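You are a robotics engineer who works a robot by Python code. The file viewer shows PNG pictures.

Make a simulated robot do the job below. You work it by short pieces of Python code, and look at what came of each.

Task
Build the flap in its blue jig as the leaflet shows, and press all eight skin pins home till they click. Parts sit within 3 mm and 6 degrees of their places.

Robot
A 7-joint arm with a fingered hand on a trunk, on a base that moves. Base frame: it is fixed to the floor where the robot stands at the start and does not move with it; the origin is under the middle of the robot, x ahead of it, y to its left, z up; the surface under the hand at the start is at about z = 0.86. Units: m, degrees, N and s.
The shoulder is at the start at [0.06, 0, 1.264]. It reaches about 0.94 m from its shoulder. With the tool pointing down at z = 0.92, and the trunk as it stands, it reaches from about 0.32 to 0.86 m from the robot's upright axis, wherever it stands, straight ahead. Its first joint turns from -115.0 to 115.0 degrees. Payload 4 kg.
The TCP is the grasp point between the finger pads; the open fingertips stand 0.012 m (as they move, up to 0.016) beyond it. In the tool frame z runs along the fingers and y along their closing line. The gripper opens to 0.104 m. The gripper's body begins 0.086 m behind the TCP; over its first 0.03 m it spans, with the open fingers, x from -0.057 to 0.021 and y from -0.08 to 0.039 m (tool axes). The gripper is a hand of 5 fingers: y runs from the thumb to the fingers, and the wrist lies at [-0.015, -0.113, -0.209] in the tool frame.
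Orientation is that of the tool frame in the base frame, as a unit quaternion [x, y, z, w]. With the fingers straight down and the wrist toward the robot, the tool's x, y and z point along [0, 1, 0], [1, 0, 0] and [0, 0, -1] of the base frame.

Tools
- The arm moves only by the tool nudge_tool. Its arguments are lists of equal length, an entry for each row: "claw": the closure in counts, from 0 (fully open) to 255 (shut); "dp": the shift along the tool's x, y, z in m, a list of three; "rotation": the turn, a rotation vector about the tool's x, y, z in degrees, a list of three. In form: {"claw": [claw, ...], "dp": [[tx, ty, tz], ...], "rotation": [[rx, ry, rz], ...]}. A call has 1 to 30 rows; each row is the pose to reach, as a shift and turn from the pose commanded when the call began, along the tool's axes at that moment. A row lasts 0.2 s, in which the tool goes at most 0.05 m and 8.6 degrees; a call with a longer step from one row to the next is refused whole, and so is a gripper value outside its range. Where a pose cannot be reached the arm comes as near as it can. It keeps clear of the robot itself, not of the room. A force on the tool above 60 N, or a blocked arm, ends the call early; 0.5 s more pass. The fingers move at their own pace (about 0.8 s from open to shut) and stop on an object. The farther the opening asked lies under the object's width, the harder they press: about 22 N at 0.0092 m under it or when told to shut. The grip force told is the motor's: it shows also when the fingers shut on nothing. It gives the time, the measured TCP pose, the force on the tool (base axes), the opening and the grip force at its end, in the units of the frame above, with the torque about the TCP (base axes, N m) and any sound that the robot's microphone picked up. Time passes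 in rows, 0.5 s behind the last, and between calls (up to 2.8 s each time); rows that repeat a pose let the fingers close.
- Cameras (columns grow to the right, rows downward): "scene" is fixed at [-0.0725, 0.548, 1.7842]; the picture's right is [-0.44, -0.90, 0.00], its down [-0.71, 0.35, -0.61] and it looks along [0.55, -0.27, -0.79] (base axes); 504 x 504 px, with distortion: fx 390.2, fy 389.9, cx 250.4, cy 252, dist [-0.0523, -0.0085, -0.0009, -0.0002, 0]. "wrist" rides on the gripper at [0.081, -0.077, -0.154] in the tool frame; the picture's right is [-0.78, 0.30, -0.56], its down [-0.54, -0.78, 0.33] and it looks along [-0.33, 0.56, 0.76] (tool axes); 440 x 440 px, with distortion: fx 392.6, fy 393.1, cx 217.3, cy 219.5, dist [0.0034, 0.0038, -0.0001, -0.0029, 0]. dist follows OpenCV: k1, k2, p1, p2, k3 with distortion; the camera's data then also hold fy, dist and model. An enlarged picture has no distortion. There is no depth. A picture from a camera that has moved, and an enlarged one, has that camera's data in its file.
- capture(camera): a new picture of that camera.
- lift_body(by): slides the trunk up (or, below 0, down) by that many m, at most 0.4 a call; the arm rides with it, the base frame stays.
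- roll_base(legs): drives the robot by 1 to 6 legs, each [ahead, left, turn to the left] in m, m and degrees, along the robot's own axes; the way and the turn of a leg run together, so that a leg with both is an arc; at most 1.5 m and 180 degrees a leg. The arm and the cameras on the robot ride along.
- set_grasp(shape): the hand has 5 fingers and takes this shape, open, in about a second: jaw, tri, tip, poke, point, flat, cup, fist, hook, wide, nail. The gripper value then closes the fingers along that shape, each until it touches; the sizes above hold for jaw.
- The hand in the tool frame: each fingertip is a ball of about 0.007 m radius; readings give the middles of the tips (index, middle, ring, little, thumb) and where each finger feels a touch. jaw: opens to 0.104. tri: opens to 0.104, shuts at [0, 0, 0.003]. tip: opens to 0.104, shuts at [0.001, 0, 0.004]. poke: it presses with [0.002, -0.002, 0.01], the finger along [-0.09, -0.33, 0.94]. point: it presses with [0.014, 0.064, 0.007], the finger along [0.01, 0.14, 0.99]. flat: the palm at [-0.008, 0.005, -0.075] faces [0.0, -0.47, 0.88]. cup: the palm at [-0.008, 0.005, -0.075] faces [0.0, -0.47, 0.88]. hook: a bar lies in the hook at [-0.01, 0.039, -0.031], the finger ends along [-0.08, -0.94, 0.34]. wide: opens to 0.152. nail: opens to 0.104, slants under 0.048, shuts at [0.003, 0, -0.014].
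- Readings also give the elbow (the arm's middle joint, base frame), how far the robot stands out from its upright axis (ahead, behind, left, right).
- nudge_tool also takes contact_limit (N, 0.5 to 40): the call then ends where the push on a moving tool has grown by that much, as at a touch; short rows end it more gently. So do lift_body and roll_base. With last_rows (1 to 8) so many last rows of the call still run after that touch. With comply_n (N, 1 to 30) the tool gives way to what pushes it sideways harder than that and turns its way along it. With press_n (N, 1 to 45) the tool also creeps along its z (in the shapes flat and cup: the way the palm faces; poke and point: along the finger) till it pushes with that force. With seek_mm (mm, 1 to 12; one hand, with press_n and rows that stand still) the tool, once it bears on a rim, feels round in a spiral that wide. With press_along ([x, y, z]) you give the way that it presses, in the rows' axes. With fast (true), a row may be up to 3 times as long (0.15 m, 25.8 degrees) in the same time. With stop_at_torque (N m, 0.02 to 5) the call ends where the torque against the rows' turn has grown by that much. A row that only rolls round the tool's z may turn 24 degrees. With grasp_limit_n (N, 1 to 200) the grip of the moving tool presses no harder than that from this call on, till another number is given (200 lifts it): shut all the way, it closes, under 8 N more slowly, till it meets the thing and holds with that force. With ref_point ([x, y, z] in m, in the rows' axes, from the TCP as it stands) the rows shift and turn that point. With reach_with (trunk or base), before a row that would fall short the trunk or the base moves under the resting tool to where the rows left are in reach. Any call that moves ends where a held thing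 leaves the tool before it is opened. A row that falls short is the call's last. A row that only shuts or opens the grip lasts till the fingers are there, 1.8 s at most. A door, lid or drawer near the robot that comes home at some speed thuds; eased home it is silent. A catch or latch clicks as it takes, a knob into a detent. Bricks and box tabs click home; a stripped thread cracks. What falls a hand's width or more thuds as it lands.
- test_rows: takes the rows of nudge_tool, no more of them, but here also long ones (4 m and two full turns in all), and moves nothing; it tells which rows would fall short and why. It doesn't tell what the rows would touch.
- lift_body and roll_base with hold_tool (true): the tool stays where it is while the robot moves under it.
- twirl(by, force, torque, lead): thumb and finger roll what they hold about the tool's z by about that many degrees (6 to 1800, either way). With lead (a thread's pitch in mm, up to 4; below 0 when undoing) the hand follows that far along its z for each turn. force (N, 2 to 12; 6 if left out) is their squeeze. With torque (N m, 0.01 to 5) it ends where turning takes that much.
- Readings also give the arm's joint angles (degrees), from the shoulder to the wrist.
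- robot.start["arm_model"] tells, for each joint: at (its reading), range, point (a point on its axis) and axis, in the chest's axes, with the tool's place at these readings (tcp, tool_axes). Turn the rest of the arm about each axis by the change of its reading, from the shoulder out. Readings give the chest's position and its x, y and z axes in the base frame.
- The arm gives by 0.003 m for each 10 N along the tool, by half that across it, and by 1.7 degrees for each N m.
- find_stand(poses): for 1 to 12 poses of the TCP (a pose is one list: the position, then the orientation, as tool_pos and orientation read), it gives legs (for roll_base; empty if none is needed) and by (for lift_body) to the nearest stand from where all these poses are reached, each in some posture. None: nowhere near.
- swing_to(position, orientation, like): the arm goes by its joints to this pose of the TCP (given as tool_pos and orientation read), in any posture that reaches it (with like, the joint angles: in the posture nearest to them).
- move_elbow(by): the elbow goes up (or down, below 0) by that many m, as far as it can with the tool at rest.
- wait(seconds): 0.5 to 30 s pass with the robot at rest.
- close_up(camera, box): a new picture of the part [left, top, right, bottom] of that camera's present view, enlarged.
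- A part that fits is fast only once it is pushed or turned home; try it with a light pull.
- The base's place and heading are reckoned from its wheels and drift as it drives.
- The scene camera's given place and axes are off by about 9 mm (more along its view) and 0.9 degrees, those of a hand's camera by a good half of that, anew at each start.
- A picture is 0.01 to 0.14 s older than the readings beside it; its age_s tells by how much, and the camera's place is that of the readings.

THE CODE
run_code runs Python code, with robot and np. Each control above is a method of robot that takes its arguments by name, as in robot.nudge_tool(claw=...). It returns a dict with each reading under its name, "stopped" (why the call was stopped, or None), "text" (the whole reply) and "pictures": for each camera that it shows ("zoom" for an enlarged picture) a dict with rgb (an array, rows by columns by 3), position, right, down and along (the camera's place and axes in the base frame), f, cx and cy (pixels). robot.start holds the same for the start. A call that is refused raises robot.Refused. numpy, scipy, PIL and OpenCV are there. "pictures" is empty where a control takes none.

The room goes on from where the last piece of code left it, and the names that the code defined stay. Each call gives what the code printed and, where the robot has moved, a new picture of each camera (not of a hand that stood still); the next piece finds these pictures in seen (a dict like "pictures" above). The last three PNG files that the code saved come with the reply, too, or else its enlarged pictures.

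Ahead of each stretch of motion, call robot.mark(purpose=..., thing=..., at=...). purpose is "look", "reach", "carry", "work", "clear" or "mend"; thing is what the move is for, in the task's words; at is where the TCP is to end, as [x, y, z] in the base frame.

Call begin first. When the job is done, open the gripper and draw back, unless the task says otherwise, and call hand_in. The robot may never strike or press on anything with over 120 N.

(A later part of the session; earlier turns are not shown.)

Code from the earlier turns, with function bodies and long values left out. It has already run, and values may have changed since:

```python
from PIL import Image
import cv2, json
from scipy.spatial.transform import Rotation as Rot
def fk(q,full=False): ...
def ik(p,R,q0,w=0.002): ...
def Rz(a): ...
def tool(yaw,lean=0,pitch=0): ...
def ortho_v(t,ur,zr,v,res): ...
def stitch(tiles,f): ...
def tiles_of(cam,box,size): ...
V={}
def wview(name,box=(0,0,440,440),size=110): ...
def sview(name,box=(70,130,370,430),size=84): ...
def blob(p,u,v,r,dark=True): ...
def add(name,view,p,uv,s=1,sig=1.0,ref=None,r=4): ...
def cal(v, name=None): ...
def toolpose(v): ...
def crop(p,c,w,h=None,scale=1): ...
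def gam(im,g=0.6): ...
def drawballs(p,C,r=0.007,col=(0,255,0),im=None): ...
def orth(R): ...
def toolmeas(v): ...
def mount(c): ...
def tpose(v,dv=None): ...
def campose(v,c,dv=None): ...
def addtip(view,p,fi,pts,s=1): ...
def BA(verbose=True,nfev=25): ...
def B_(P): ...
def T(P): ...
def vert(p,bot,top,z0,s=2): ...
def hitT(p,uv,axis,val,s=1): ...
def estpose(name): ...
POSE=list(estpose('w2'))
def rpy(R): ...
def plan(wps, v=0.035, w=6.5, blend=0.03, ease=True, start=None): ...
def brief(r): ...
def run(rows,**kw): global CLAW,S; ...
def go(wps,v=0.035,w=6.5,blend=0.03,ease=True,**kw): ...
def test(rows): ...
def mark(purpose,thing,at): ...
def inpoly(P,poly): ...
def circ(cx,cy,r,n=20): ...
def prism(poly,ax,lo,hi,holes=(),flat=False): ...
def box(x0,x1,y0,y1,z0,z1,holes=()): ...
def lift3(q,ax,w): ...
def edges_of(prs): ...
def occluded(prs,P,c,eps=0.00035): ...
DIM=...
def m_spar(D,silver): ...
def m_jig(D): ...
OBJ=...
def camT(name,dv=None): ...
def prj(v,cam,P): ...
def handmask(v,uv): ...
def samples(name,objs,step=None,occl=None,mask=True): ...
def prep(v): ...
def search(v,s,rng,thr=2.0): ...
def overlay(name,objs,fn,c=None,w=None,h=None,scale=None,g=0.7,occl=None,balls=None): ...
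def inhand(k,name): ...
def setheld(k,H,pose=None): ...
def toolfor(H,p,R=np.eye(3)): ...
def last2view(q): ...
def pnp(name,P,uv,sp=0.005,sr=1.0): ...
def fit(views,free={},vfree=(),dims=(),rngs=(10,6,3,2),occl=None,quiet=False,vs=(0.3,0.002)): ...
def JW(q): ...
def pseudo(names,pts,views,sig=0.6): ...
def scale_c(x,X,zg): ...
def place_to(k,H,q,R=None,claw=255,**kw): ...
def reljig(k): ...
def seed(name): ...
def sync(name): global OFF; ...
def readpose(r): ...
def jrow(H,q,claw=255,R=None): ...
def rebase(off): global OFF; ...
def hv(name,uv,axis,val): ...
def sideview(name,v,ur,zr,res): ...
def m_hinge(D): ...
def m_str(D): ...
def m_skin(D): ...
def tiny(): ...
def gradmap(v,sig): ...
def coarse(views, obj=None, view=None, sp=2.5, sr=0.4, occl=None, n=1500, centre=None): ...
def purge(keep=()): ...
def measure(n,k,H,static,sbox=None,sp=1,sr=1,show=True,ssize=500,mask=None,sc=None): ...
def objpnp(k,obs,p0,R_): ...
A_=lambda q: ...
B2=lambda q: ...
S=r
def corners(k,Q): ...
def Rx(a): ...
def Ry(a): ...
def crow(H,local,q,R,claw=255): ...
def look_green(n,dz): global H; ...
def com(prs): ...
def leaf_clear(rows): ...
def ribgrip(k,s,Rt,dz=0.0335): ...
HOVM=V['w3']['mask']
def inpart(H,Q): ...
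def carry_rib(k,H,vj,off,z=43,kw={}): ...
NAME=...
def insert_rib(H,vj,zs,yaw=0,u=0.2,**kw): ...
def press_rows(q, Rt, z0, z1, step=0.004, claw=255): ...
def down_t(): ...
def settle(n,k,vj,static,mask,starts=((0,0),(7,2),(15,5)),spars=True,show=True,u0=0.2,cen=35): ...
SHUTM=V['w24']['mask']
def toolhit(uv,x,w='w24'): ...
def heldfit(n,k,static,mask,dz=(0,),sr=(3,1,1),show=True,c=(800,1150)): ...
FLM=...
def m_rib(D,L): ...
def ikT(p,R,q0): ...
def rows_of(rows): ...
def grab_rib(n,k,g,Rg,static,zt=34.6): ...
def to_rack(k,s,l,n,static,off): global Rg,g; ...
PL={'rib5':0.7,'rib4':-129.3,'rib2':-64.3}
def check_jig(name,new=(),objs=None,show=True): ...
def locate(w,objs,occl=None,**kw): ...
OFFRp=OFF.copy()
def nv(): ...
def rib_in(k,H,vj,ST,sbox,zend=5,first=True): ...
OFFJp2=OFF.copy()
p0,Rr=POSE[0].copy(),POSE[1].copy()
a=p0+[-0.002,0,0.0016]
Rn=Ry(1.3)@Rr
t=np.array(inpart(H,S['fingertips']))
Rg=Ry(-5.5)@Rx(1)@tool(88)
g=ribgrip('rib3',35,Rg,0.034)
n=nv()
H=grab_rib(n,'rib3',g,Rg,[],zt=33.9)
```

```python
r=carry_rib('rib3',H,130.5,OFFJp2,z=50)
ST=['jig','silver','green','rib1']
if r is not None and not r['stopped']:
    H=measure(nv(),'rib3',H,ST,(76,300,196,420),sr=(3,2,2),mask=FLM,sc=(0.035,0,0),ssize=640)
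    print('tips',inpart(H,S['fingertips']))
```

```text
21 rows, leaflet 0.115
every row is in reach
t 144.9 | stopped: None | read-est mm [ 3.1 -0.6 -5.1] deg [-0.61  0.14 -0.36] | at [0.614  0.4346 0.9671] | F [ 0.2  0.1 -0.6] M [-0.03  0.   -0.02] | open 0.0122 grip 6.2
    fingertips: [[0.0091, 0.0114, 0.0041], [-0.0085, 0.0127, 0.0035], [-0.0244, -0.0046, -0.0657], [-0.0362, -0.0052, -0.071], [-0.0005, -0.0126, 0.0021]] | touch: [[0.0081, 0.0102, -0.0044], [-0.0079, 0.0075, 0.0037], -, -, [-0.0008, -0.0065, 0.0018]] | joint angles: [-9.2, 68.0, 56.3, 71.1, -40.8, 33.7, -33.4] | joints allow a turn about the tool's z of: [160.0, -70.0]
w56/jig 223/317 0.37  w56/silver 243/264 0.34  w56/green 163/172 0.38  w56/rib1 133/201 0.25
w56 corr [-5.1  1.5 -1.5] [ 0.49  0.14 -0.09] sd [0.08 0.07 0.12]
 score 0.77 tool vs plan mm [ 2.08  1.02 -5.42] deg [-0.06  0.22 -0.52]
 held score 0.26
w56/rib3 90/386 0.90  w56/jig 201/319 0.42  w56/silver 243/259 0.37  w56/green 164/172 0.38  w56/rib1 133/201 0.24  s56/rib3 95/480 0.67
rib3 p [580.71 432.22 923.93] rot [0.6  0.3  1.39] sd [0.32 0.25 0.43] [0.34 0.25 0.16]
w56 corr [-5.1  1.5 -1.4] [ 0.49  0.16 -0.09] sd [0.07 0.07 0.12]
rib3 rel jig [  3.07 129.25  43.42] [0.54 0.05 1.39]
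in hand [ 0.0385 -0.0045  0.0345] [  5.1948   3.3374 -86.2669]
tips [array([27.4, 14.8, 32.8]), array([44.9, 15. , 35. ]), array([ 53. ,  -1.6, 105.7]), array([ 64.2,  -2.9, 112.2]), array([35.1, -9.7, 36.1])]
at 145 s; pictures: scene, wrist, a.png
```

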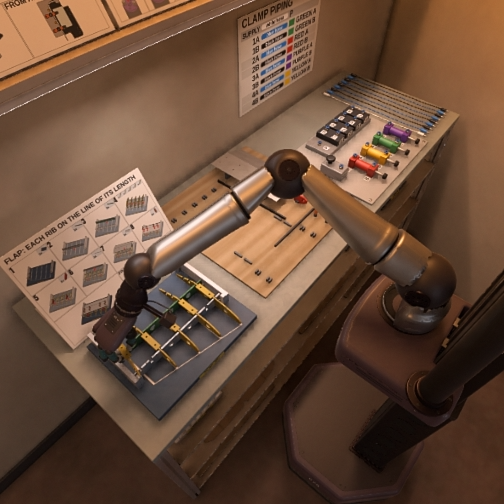

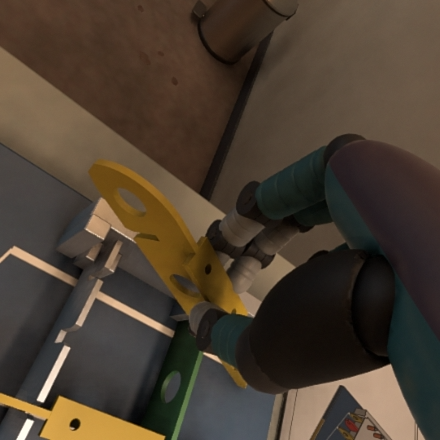

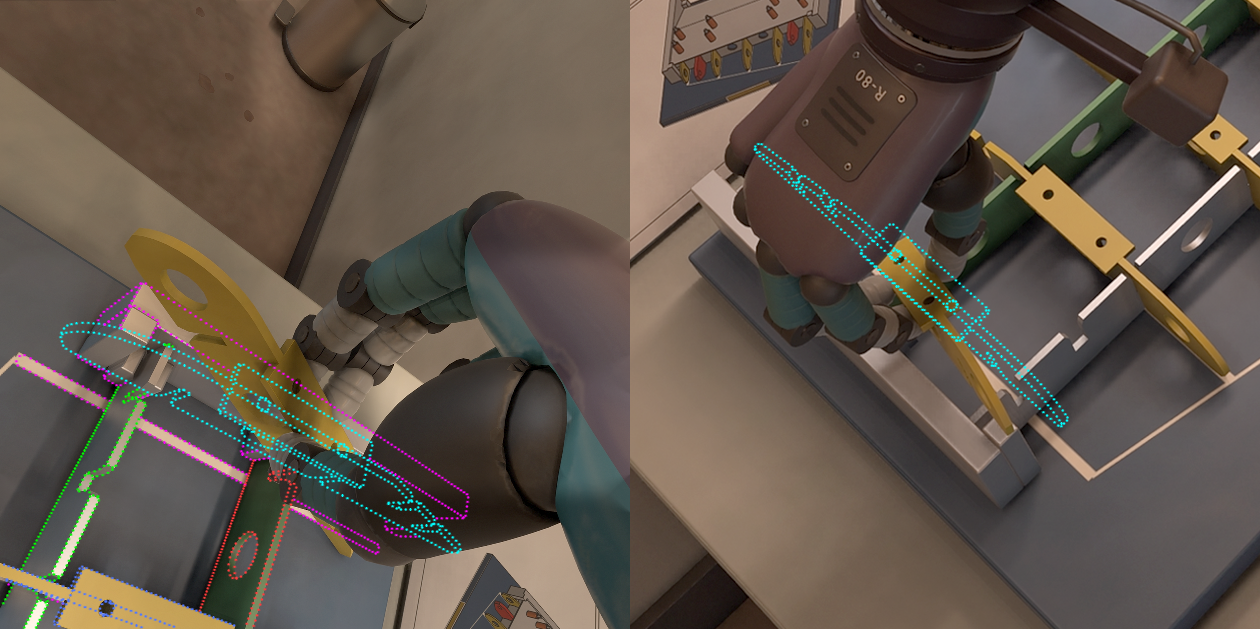

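```python
w='w56'; s='s56'; p,R=estpose(w); best=[]
V[w]['mask']=[[(1758,660),(1480,540),(1370,520),(1000,700),(830,880),(860,1000),(930,1150),(980,1200),(960,1270),(770,1190),(740,1300),(800,1420),(980,1480),(1100,1570),(1500,1470),(1700,1758),(1758,1758)]]
for pitch,yaw,roll in [(20,-12,0),(28,-15,10),(15,-15,15),(25,-20,-10),(20,-8,20)]:
    Rr=Rz(yaw)@Ry(pitch)@Rx(roll); c=p+R@np.array([-0.004,0,0.003])
    OBJ['rib3']['R']=Rr; OBJ['rib3']['p']=c-Rr@np.array([0.040,0,0.0345])
    for sr in (5,2): sc=coarse({w:['rib3']},obj='rib3',sp=1.5,sr=sr,centre=c,n=1500)
    fit({w:['rib3']},free={'rib3':(2,3)},rngs=(6,4,2),quiet=True)
    s_=samples(w,['rib3'])['rib3']; off,wt=search(V[w],s_,2,1.2); q=((abs(off)<1)*(wt>0)).mean(); print(sc,round(q,2),rpy(OBJ['rib3']['R']).round(1)); best.append((q,OBJ['rib3']['p'].copy(),OBJ['rib3']['R'].copy()))
_,OBJ['rib3']['p'],OBJ['rib3']['R']=max(best,key=lambda b:b[0])
fit({w:['rib3'],s:['rib3']},free={'rib3':(2,2)},rngs=(6,4,3,2)); H=inhand('rib3',w); reljig('rib3')
print(Rot.from_matrix(OBJ['rib3']['R']).as_euler('ZYX',degrees=True),corners('rib3',[(-35,0,0),(0,0,0),(70,0,0),(155,0,0)]),'tips',inpart(H,S['fingertips']),inpart(H,S['touch']))
Image.fromarray(np.hstack([overlay(w,['rib3'],None,(700,1100),1000,1000,0.6),overlay(s,['rib3'],None,OBJ['rib3']['p']+[0.035,0,0],500,500,1.2)])).save('a.png')
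```

```text
0.71 0.47 [  7.   24.7 -10.4]
0.71 0.48 [  7.1  24.7 -10.4]
0.71 0.48 [  7.   24.7 -10.4]
0.71 0.47 [  7.   24.7 -10.4]
0.71 0.47 [  7.   24.7 -10.4]
w56/rib3 281/465 0.31  s56/rib3 252/383 0.35
rib3 p [570.9  446.25 946.06] rot [  7.1   24.79 -10.04] sd [0.08 0.06 0.12] [0.1  0.08 0.07]
rib3 rel jig [ -6.84 143.29  65.49] [  7.07  24.53 -10.04]
[-9.0501 25.255   5.2015] [array([-38.17, 148.29,  80.29]), array([ -6.84, 143.29,  65.49]), array([ 55.81, 133.31,  35.91]), array([131.88, 121.19,  -0.01])] tips [array([28.3,  9.1, 24.4]), array([43. , 13.3, 33.4]), array([ 23.3,   4. , 103.2]), array([ 30.7,   5.8, 113.6]), array([ 38. , -12.8,  34.4])] [array([25. ,  8.7, 32.4]), array([43.1,  8.1, 33.7]), None, None, array([37.5, -6.7, 33.9])]
at 145 s; pictures: a.png
```

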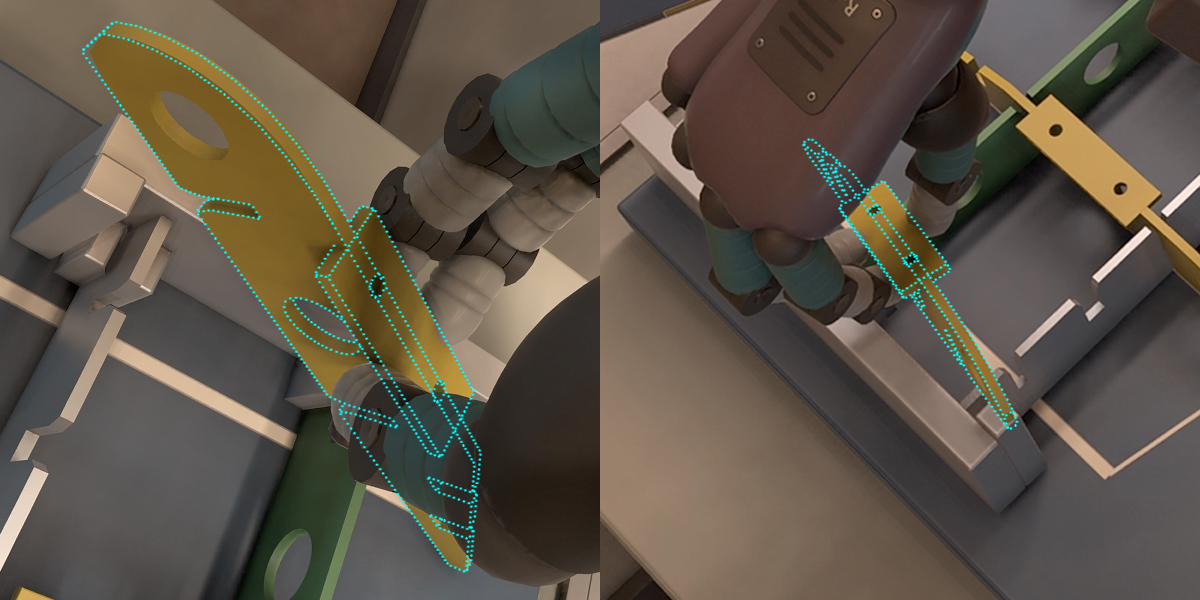

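```python
mark('mend',NAME['rib3'],JW((40,130,80)))
W=[crow(H,(70,0,0),q,Rz(y)@Ry(p_)@Rx(r_)) for q,y,p_,r_ in [((61,131.8,36.5),-5,18,3),((66,130.8,36),-1.5,10,1),((69.5,130.5,37),0,1.5,0)]]
rows=plan(W,v=0.01,w=5,blend=0); test(rows); r=run(rows)
NESTM=V['w56']['mask']
H=measure(nv(),'rib3',H,ST,(76,300,196,420),sr=(3,4,3),mask=NESTM,sc=(0.035,0,0),ssize=640)
print(corners('rib3',[(0,0,0),(70,0,0),(0,0,18),(70,0,18),(155,0,0)]),'tips',inpart(H,S['fingertips']))
print('index DIP,PIP; middle DIP,PIP',inpart(H,[np.array(S['fingertips'][0])+[0,0.0065,-0.0145],np.array(S['fingertips'][0])+[0,0.016,-0.037],np.array(S['fingertips'][1])+[0,0.012,-0.0105],np.array(S['fingertips'][1])+[0,0.026,-0.031]]))
```

```text
every row is in reach
fingertips at the last pose, as now bent (base frame): [[0.362, 0.661, 0.945], [0.373, 0.672, 0.954], [0.361, 0.657, 1.024], [0.367, 0.661, 1.034], [0.38, 0.645, 0.954]]
t 146.8 | stopped: None | read-est mm [-1.7  0.4 -0.3] deg [-0.5  -0.26  0.31] | at [0.6134 0.4331 0.9524] | F [-0.2  0.4 -0.4] M [-0.01  0.04 -0.01] | open 0.0122 grip 6.2
    fingertips: [[0.0093, 0.0093, 0.0031], [-0.0085, 0.0127, 0.0035], [-0.0244, -0.0046, -0.0657], [-0.0362, -0.0052, -0.071], [-0.0007, -0.0125, 0.0017]] | touch: [[0.0085, 0.0081, -0.0027], [-0.0078, 0.008, 0.0038], -, -, [-0.0024, -0.0083, 0.0022]] | joint angles: [-20.5, 56.4, 37.3, 82.6, -57.5, 17.0, -24.1] | joints allow a turn about the tool's z of: [0.0, -120.0]
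w57/jig 289/358 0.42  w57/silver 241/266 0.26  w57/green 245/261 0.42  w57/rib1 230/321 0.36
w57 corr [-4.5  1.1 -0.5] [0.51 0.35 0.1 ] sd [0.06 0.04 0.07]
 score 0.86 tool vs plan mm [-0.78  0.25  0.73] deg [0.07 0.09 0.42]
 held score 0.67
w57/rib3 270/432 0.39  w57/jig 292/368 0.45  w57/silver 240/266 0.27  w57/green 246/264 0.41  w57/rib1 230/321 0.34  s57/rib3 196/459 0.19
rib3 p [574.43 431.05 923.62] rot [-0.7   6.32  3.19] sd [0.13 0.07 0.13] [0.12 0.09 0.05]
w57 corr [-4.5  1.1 -0.4] [0.51 0.36 0.1 ] sd [0.06 0.04 0.07]
rib3 rel jig [ -3.21 128.08  43.08] [-0.77  6.07  3.19]
in hand [0.0473 0.0063 0.0077] [ 32.7693  21.8156 -91.7182]
[array([ -3.21, 128.08,  43.08]), array([ 66.29, 131.91,  35.65]), array([ -1.32, 128.37,  60.98]), array([ 68.18, 132.21,  53.55]), array([150.68, 136.57,  26.64])] tips [array([28.5,  7.8, 24.5]), array([43.2, 13.1, 33.7]), array([ 17.6,   3.9, 101.5]), array([ 24.4,   5.2, 112.5]), array([ 36.8, -12.5,  34.2])]
index DIP,PIP; middle DIP,PIP [array([19.9, 15.5, 35.5]), array([ 6.7, 26.9, 52.6]), array([36.7, 25.9, 40.6]), array([24.4, 41.6, 55.4])]
at 147 s; pictures: scene, wrist, a.png
```

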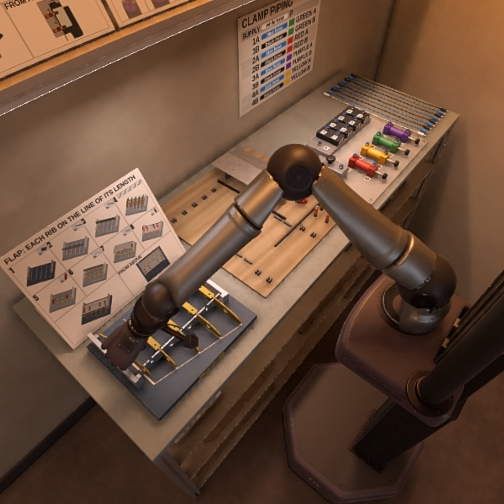

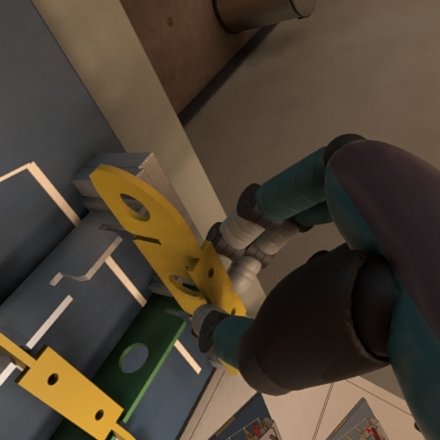

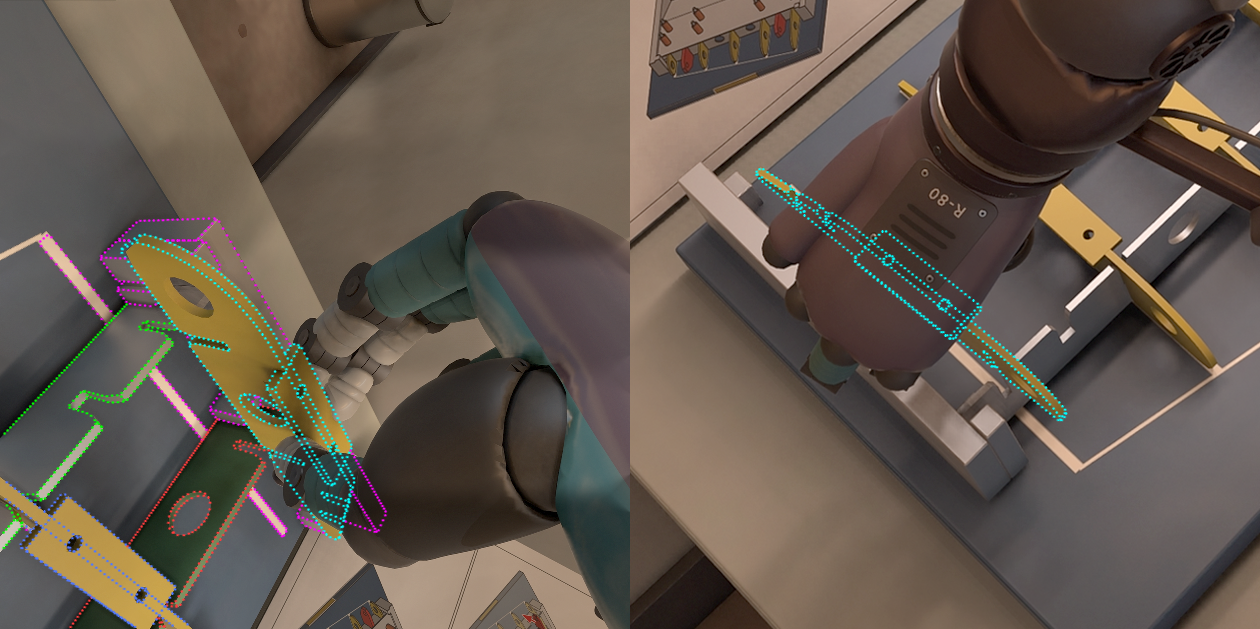

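```python
mark('carry',NAME['rib3'],JW((40,130,50)))
rows=plan([crow(H,(35,0,0),(35,130.5,38),np.eye(3)),crow(H,(35,0,0),(35,130.5,21),np.eye(3))],v=0.007,w=2.5,blend=0.0); test(rows); r=run(rows)
H=measure(nv(),'rib3',H,ST,(76,300,196,420),sr=(2,2,2),mask=NESTM,show=False)
print(corners('rib3',[(0,0,0),(70,0,0),(0,0,18),(70,0,18),(155,0,0)]),'tips',inpart(H,S['fingertips']))
```

```text
every row is in reach
fingertips at the last pose, as now bent (base frame): [[0.363, 0.661, 0.926], [0.374, 0.672, 0.937], [0.354, 0.653, 1.004], [0.36, 0.657, 1.015], [0.38, 0.645, 0.937]]
t 148.6 | stopped: None | read-est mm [ 0.7 -0.8  0.9] deg [-0.49 -0.33 -0.3 ] | at [0.6124 0.4334 0.9349] | F [ 0.3  0.2 -1.2] M [-0.03  0.01 -0.03] | open 0.0122 grip 5.6
    fingertips: [[0.0075, 0.0097, 0.0034], [-0.0085, 0.0127, 0.0035], [-0.0244, -0.0046, -0.0657], [-0.0362, -0.0052, -0.071], [-0.0007, -0.0125, 0.0017]] | touch: [[0.0085, 0.0076, -0.0011], [-0.0073, 0.0077, 0.0044], -, -, [-0.0018, -0.007, 0.0018]] | joint angles: [-42.8, 51.5, 5.2, 86.4, -62.5, -0.1, 0.0] | joints allow a turn about the tool's z of: [0.0, 0.0]
w58/jig 208/302 0.92  w58/silver 303/334 0.29  w58/green 157/205 0.82  w58/rib1 189/274 0.35
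w58 corr [-4.8  1.5 -1. ] [0.33 0.29 0.11] sd [0.05 0.04 0.06]
 score 0.87 tool vs plan mm [0.25 0.19 0.1 ] deg [-0.13 -0.12 -0.21]
 held score 0.7
w58/rib3 253/413 0.43  w58/jig 230/311 0.90  w58/silver 302/334 0.19  w58/green 182/205 0.84  w58/rib1 184/272 0.35  s58/rib3 219/472 0.18
rib3 p [577.32 433.99 902.01] rot [ 0.08  0.79 -0.54] sd [0.13 0.07 0.11] [0.13 0.09 0.04]
w58 corr [-4.9  1.5 -1. ] [0.39 0.31 0.12] sd [0.06 0.04 0.06]
rib3 rel jig [ -0.23 131.    21.48] [ 0.03  0.54 -0.54]
in hand [0.0474 0.0065 0.0071] [ 33.3287  22.3335 -91.9124]
[array([ -0.23, 131.  ,  21.48]), array([ 69.77, 130.34,  20.82]), array([ -0.06, 130.99,  39.48]), array([ 69.93, 130.33,  38.82]), array([154.76, 129.53,  20.03])] tips [array([30.3,  8.3, 25.2]), array([43.2, 13.2, 33.8]), array([ 17. ,   4. , 101.4]), array([ 23.6,   5.3, 112.4]), array([ 37. , -12.5,  34.3])]
at 149 s; pictures: scene, wrist, a.png
```

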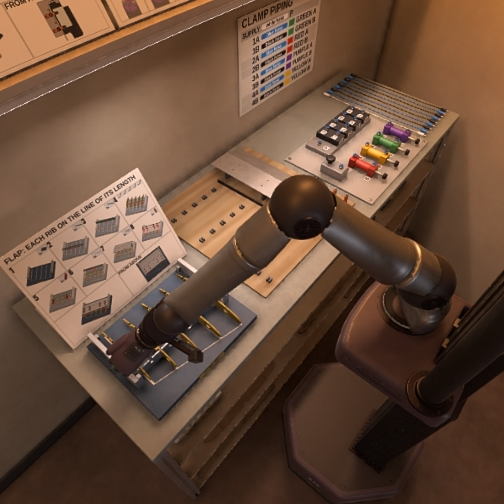

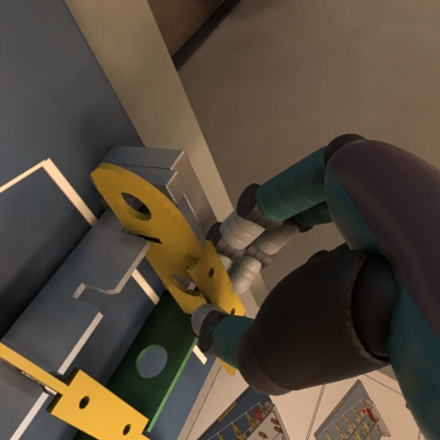

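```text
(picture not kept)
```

```python
import inspect
rows=plan([crow(H,(35,0,0),(35,130.5,14),np.eye(3))],v=0.003)
print(len(rows)); test(rows)
```

```text
4
every row is in reach
fingertips at the last pose, as now bent (base frame): [[0.364, 0.661, 0.92], [0.374, 0.671, 0.93], [0.354, 0.652, 0.997], [0.36, 0.656, 1.008], [0.38, 0.645, 0.93]]
at 149 s; pictures: scene, wrist
```

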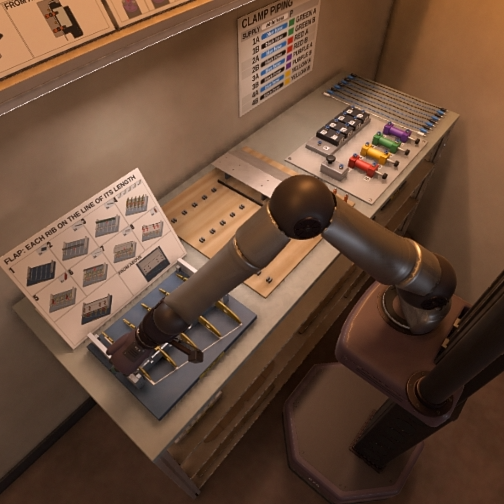

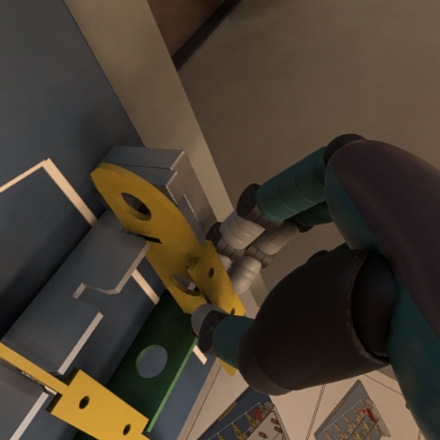

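```python
ST=['jig','silver','green','rib1']
mark('carry','shortest rib',crow(H,(35,0,0),(35,130.5,14),np.eye(3))[0])
r=run([crow(H,(35,0,0),(35,130.5,z),np.eye(3)) for z in (19.5,17.8,16,14)])
H=measure(nv(),'rib3',H,ST,(76,300,196,420),mask=NESTM)
print(corners('rib3',[(0,0,0),(70,0,0),(0,0,18),(70,0,18)])); print('tips',inpart(H,S['fingertips']))
```

```text
t 149.8 | stopped: None | read-est mm [0.5 1.3 1.8] deg [-0.6 -0.5 -0.1] | at [0.6125 0.4334 0.9279] | F [0.2 0.1 2.9] M [0.01 0.07 0.01] | open 0.0102 grip 6.1
    fingertips: [[0.0089, 0.0091, 0.0037], [-0.0087, 0.013, 0.0036], [-0.0244, -0.0046, -0.0657], [-0.0362, -0.0052, -0.071], [0.0004, -0.0135, 0.0032]] | touch: [[0.0148, 0.0231, -0.0046], [-0.0086, 0.0081, 0.0044], -, -, [-0.0006, -0.0083, 0.0021]] | joint angles: [-45.9, 52.1, 0.7, 86.5, -61.2, -2.8, 0.6] | joints allow a turn about the tool's z of: [0.0, 0.0]
w59/jig 219/286 0.99  w59/silver 305/337 0.36  w59/green 102/190 0.54  w59/rib1 193/273 0.45
w59 corr [-5.   0.7 -1.6] [0.37 0.36 0.14] sd [0.05 0.04 0.06]
 score 0.84 tool vs plan mm [ 0.34 -0.03  1.13] deg [-0.12 -0.16 -0.04]
 held score 0.67
w59/rib3 244/408 0.52  w59/jig 219/285 0.89  w59/silver 309/337 0.34  w59/green 102/191 0.53  w59/rib1 193/273 0.43  s59/rib3 209/465 0.28
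rib3 p [576.71 433.5  896.33] rot [1.56 1.85 0.43] sd [0.14 0.07 0.11] [0.13 0.09 0.05]
w59 corr [-5.   0.7 -1.6] [0.39 0.36 0.14] sd [0.05 0.04 0.06]
rib3 rel jig [ -0.81 130.5   15.8 ] [1.51 1.6  0.44]
in hand [0.048  0.0065 0.0057] [ 36.0408  22.2224 -91.477 ]
[array([ -0.81, 130.5 ,  15.8 ]), array([ 69.16, 131.06,  13.85]), array([ -0.31, 130.03,  33.79]), array([ 69.66, 130.59,  31.84])]
tips [array([29.9,  7.9, 24.2]), array([43.7, 14. , 34. ]), array([ 15.2,   6.6, 101. ]), array([ 21.4,   8.1, 112.2]), array([ 37.2, -13.2,  33.4])]
at 150 s; pictures: scene, wrist, a.png
```

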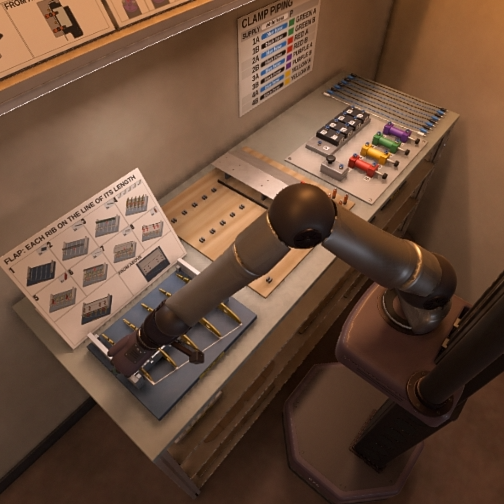

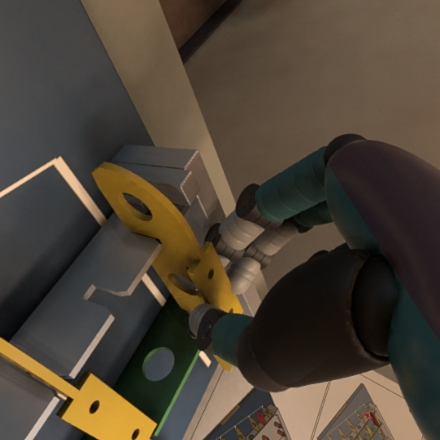

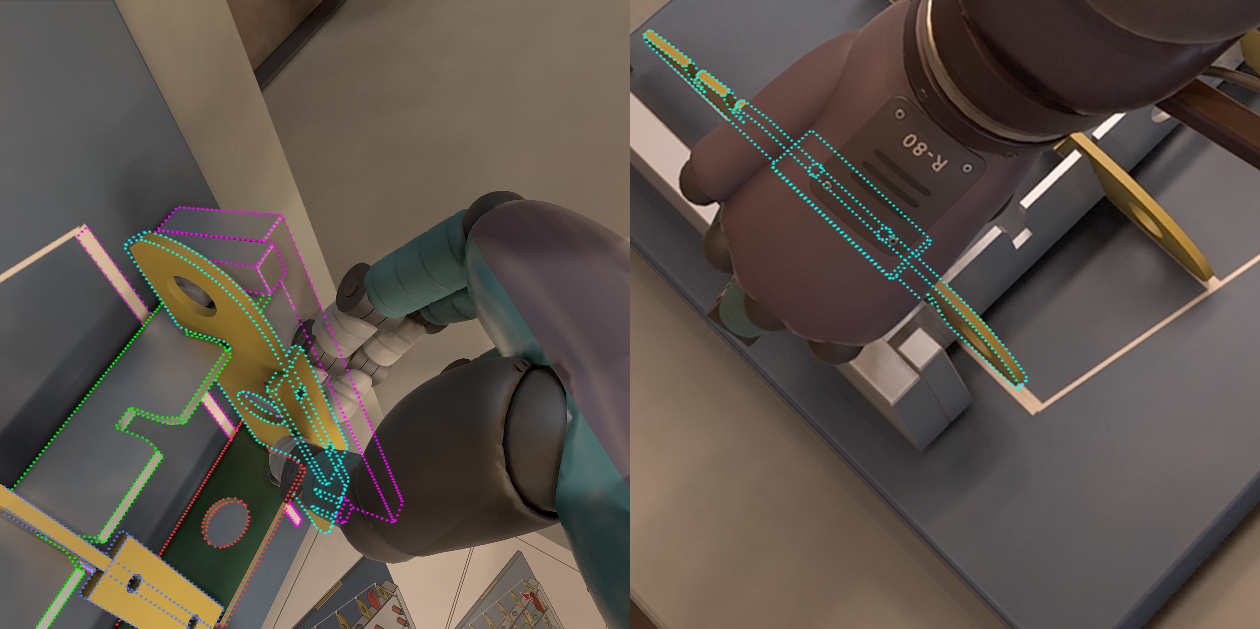

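```python
p0,Rr=POSE[0].copy(),POSE[1].copy()
mark('clear','shortest rib',p0+[0,0,0.012])
r=run([(p0+[0,0,dz/1000],Rr,c) for dz,c in ((1,212),(3,203),(6,198),(9,197),(12,197))])
PL['rib3']=130.5
n=nv(); settle(n,'rib3',130.5,ST) if False else None
w='w%d'%n; wview(w); seed(w); V[w]['mask']=HOVM
OBJ['rib3']['p']=JW((0,130.5,0)); OBJ['rib3']['R']=OBJ['jig']['R'].copy()
locate(w,ST,occl=['rib3'])
overlay(w,['rib3']+ST,'a.png',(879,879),1750,1750,0.5); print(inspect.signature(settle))
```

```text
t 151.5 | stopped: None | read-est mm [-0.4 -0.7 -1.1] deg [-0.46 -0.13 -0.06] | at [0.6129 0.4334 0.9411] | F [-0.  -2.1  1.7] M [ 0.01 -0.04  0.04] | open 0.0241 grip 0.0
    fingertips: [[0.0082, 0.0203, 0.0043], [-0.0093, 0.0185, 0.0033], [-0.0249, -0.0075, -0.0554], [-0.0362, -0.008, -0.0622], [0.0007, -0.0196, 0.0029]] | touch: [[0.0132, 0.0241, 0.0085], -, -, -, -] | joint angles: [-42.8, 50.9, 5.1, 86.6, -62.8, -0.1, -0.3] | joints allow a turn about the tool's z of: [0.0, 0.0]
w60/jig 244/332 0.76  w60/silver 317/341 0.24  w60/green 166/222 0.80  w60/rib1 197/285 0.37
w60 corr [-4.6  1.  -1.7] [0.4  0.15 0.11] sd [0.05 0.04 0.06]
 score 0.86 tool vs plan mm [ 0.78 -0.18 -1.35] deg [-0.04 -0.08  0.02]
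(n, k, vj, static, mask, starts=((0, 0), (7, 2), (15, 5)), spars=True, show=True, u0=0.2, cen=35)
at 151 s; pictures: scene, wrist, a.png
```

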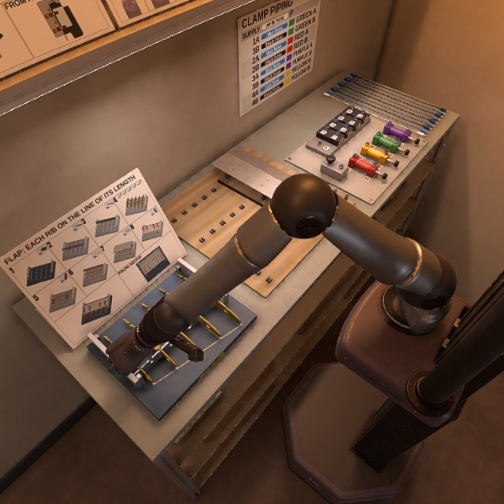

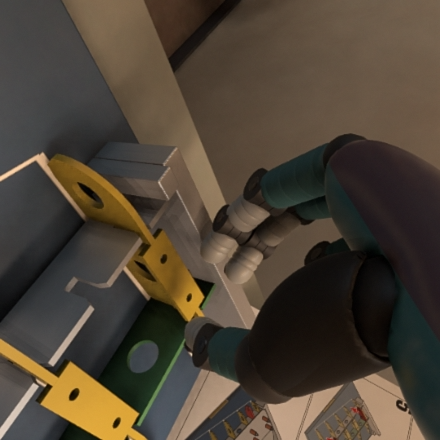

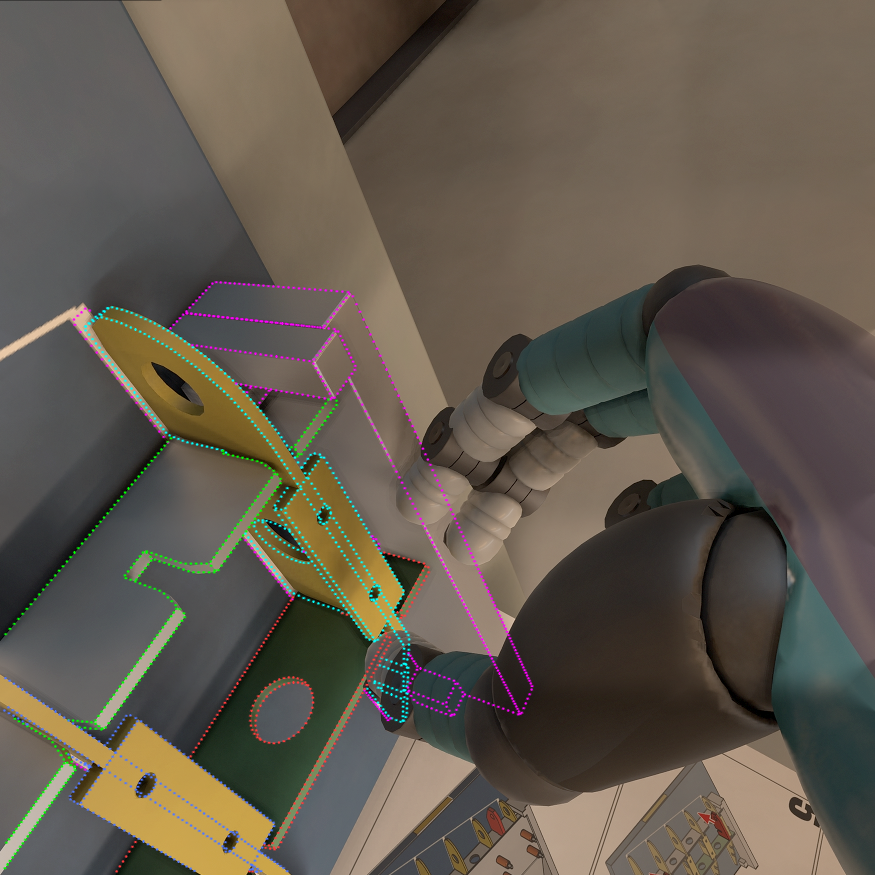

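```python
sync(w); purge()
print(OBJ.keys()); print(V.keys())
for k in ('h1','h2','str1','str2','skin'):
    print(k,{a:(b if not callable(b) else 'fn') for a,b in OBJ[k].items() if a not in ('edges','faces','E','F')} .keys(), OBJ[k]['p'], rpy(OBJ[k]['R']))
print(DIM)
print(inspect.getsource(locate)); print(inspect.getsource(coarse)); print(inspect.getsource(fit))
import os; print(os.getcwd(), os.listdir('.'))
```

```text
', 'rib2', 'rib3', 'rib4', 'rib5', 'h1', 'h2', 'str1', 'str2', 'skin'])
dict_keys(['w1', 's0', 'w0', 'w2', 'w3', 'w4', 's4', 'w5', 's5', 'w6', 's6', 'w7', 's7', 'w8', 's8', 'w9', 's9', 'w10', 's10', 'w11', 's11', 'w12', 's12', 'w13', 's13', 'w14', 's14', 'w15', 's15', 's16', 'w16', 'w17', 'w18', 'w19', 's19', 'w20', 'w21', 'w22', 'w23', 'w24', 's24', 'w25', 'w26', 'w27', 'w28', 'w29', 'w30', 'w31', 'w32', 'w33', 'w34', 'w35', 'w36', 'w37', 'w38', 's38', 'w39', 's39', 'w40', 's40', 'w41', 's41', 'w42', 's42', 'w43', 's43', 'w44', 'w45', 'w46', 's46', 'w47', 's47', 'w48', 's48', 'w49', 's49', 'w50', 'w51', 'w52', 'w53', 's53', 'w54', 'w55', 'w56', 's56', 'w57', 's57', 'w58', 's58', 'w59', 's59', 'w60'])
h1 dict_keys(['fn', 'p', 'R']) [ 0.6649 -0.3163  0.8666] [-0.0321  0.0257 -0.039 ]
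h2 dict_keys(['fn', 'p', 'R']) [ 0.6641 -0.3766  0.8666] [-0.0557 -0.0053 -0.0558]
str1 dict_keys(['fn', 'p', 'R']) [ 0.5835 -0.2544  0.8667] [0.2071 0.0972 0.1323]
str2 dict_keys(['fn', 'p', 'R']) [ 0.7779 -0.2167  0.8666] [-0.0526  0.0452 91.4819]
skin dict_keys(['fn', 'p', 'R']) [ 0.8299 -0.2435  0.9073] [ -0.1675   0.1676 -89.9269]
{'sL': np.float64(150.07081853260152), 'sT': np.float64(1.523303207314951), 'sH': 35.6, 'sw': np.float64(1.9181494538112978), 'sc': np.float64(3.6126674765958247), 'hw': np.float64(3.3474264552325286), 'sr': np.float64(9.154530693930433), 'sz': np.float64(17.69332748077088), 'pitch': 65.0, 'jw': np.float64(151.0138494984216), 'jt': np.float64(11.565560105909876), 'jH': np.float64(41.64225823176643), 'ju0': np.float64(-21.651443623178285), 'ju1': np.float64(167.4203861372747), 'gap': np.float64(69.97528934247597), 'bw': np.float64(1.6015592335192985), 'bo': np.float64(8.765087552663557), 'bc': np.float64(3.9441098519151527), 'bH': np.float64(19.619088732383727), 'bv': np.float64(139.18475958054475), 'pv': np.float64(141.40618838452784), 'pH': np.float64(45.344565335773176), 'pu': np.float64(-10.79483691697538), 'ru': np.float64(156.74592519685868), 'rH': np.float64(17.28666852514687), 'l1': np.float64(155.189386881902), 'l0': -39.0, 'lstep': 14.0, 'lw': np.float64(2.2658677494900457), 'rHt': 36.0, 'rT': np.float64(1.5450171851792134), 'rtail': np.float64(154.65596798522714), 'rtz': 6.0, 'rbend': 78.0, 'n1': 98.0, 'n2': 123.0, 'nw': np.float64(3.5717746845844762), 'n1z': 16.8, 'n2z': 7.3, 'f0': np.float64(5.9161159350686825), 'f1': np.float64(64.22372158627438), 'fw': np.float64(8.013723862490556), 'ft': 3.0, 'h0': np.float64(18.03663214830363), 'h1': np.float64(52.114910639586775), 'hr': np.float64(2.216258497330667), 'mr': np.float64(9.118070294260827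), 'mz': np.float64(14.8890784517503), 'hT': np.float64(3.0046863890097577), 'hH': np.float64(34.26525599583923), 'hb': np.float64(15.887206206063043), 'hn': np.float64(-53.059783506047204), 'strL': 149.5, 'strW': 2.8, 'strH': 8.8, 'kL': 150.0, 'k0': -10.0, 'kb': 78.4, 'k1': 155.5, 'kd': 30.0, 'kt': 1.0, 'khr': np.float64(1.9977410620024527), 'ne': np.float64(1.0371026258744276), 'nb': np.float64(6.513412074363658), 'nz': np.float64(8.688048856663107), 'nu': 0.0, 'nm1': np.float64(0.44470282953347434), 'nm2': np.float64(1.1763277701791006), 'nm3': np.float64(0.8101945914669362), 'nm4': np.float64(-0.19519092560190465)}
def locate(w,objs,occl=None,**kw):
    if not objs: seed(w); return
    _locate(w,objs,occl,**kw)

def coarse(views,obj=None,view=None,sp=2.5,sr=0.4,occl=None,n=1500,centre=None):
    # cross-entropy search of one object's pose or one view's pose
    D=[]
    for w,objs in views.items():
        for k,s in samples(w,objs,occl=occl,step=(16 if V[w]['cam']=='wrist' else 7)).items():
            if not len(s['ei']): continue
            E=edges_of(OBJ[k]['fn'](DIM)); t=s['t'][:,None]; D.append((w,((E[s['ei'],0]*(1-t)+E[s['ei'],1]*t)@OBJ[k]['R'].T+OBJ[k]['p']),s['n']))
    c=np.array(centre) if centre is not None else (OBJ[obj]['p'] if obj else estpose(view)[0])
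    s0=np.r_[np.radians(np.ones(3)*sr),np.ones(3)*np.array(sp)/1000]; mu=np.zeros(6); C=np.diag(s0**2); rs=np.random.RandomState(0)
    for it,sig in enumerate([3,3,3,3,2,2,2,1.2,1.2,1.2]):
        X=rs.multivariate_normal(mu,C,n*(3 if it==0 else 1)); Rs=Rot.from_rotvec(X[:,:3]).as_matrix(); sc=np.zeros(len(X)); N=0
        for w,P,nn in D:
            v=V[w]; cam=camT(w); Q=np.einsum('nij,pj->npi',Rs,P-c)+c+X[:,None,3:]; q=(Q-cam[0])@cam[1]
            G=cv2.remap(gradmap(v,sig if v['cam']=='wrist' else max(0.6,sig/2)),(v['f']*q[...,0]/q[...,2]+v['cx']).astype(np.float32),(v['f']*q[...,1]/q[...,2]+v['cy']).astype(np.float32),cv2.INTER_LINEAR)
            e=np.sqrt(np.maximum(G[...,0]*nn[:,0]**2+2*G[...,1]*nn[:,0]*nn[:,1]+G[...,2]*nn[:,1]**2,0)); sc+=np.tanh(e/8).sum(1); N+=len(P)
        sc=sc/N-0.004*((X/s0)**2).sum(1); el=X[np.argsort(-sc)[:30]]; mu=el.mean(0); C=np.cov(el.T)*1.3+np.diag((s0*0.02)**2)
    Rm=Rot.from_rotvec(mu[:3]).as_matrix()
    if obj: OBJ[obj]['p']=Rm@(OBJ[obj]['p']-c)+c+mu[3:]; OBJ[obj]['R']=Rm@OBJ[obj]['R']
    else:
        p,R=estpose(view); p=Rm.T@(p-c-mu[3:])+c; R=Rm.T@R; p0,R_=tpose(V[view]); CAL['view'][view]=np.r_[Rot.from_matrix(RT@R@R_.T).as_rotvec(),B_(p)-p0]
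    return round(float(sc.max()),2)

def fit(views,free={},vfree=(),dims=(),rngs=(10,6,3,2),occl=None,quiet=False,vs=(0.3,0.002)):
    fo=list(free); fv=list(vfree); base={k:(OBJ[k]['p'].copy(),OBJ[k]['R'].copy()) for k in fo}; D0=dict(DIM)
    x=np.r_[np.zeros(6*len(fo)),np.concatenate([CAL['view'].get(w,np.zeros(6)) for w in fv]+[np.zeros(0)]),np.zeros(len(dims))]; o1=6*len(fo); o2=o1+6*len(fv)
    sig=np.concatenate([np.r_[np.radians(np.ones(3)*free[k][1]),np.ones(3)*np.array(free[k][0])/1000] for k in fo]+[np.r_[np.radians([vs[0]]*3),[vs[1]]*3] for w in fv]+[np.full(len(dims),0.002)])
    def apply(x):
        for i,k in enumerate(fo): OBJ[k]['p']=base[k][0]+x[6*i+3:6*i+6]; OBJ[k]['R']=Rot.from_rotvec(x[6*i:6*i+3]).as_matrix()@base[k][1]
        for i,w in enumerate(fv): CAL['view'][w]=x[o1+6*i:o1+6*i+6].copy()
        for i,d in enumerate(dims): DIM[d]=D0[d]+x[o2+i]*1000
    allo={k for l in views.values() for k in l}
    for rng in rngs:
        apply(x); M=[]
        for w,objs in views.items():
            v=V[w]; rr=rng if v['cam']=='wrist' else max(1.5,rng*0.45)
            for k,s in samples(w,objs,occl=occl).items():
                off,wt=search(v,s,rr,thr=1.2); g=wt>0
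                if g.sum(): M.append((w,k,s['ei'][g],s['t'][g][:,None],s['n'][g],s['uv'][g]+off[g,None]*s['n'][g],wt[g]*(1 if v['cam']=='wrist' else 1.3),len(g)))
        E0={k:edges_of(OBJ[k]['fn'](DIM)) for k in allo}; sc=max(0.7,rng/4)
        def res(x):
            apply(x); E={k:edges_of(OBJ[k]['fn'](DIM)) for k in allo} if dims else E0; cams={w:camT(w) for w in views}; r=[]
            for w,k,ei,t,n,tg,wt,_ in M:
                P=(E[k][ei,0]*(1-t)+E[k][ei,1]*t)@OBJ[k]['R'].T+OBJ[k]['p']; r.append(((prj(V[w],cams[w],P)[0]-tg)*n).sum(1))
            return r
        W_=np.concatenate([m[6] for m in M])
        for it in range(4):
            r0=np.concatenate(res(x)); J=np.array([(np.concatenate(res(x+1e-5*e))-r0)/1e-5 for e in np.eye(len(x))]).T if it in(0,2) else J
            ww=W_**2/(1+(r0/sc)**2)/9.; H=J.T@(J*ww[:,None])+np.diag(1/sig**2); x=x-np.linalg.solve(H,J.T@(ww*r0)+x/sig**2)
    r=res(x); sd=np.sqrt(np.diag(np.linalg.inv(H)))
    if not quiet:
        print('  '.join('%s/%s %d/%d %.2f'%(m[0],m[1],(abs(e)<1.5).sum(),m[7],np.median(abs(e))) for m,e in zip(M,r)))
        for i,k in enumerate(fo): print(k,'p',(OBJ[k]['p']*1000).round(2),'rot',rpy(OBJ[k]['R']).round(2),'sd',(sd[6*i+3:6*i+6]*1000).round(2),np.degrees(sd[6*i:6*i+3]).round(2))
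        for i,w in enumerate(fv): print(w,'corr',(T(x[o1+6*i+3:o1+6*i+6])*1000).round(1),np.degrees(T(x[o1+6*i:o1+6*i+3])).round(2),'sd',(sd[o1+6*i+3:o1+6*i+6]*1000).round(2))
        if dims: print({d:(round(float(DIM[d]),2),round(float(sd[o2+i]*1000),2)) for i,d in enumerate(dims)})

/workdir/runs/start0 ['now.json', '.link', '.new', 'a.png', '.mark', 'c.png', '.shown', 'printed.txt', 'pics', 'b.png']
at 151 s; pictures: none, as the robot has not moved
```

```python
print([k for k in V if V[k].get('rgb') is not None])
r=robot.close_up(camera='scene',box=[0,160,190,350])
im=r['pictures']['zoom']['rgb']; print(im.shape)
sview('leaf',(20,200,170,350),size=75)
Image.fromarray(gam(V['leaf']['rgb'],0.8)).save('a.png')
print(V['leaf']['rgb'].shape)
print(os.listdir('pics')[:20], len(os.listdir('pics')))
```

```text
['w1', 's0', 'w0', 'w2', 'w3', 'w4', 's4', 'w5', 's5', 'w6', 's6', 'w7', 's7', 'w8', 's8', 'w9', 's9', 'w10', 's10', 'w11', 's11', 'w12', 's12', 'w13', 's13', 'w14', 's14', 'w15', 's15', 's16', 'w16', 'w17', 'w18', 'w19', 's19', 'w20', 'w21', 'w22', 'w23', 'w24', 's24', 'w25', 'w26', 'w27', 'w28', 'w29', 'w30', 'w31', 'w32', 'w33', 'w34', 'w35', 'w36', 'w37', 'w38', 's38', 'w39', 's39', 'w40', 's40', 'w41', 's41', 'w42', 's42', 'w43', 's43', 'w44', 'w45', 'w46', 's46', 'w47', 's47', 'w48', 's48', 'w49', 's49', 'w50', 'w51', 'w52', 'w53', 's53', 'w54', 'w55', 'w56', 's56', 'w57', 's57', 'w58', 's58', 'w59', 's59', 'w60']
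(504, 504, 3)
(924, 924, 3)
['1779_zoom.png', '1115_zoom.png', '669_zoom.json', '1725_zoom.png', '1844_zoom.png', '011_zoom.png', '1131_zoom.json', '1313_zoom.json', '1369_zoom.json', '106_zoom.png', '1073_zoom.json', '1919_zoom.png', '1147_zoom.png', '001_scene.png', '408_zoom.png', '1429_zoom.json', '122_zoom.png', '366_zoom.png', '624_zoom.json', '458_zoom.json'] 3774
at 151 s; pictures: a.png
```

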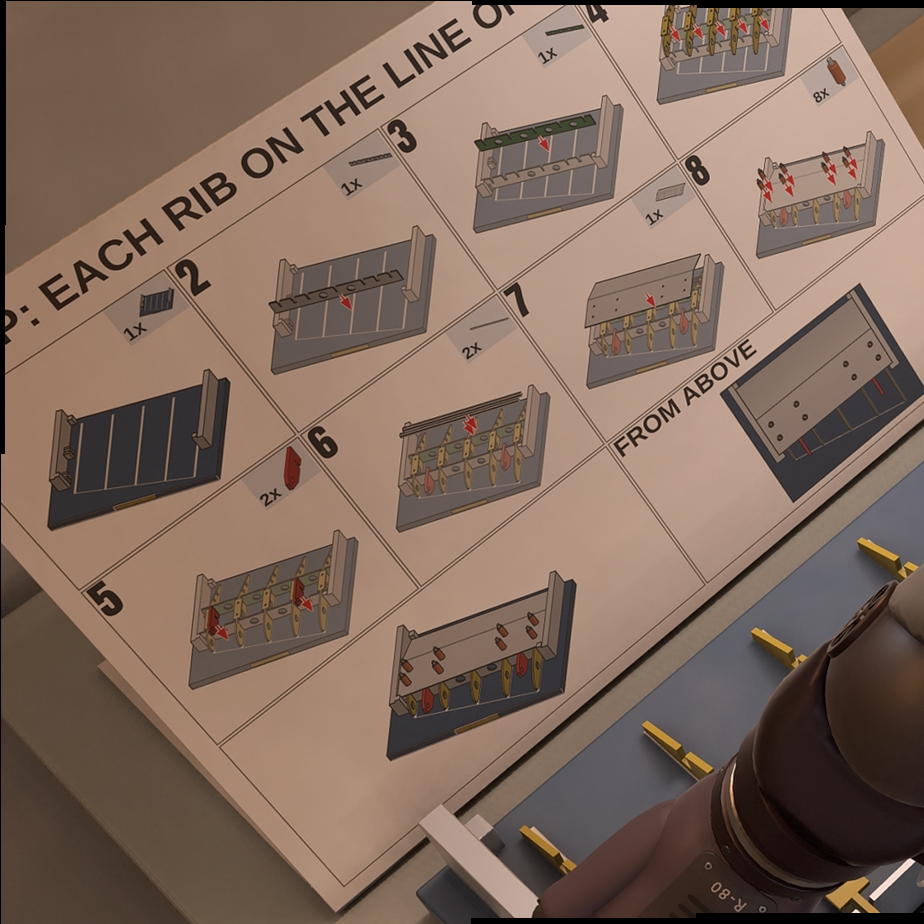

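```python
print(V['s0']['rgb'].shape, V['w1']['rgb'].shape)
a=overlay('s0',['h1','h2','str1','str2','skin'],None,(0.64,-0.33,0.88),700,600,1.4)
Image.fromarray(a).save('a.png')
for wn in ('w0','w1','w2','w3','w4'):
    try:
        uv=prj(V[wn],camT(wn),np.array([OBJ['h1']['p'],OBJ['h2']['p']]))[0]; print(wn,uv, V[wn]['rgb'].shape)
    except Exception as e: print(wn,e)
Image.fromarray(cv2.resize(gam(V['w1']['rgb'],0.7),(1000,1000),interpolation=cv2.INTER_AREA)).save('b.png')
```

```text
(1902, 1906, 3) (1759, 1758, 3)
w0 [[138.432  115.0606]
 [182.3763 129.7086]] (440, 440, 3)
w1 [[1116.1745 1379.0998]
 [1253.2292 1461.9904]] (1759, 1758, 3)
w2 [[1348.0703 1351.7501]
 [1496.4989 1449.346 ]] (1759, 1758, 3)
w3 [[1567.1346 1094.4487]
 [1715.2816 1213.1765]] (1759, 1758, 3)
w4 [[1781.36   1057.8503]
 [1934.1833 1193.2276]] (1759, 1758, 3)
at 151 s; pictures: a.png, b.png
```

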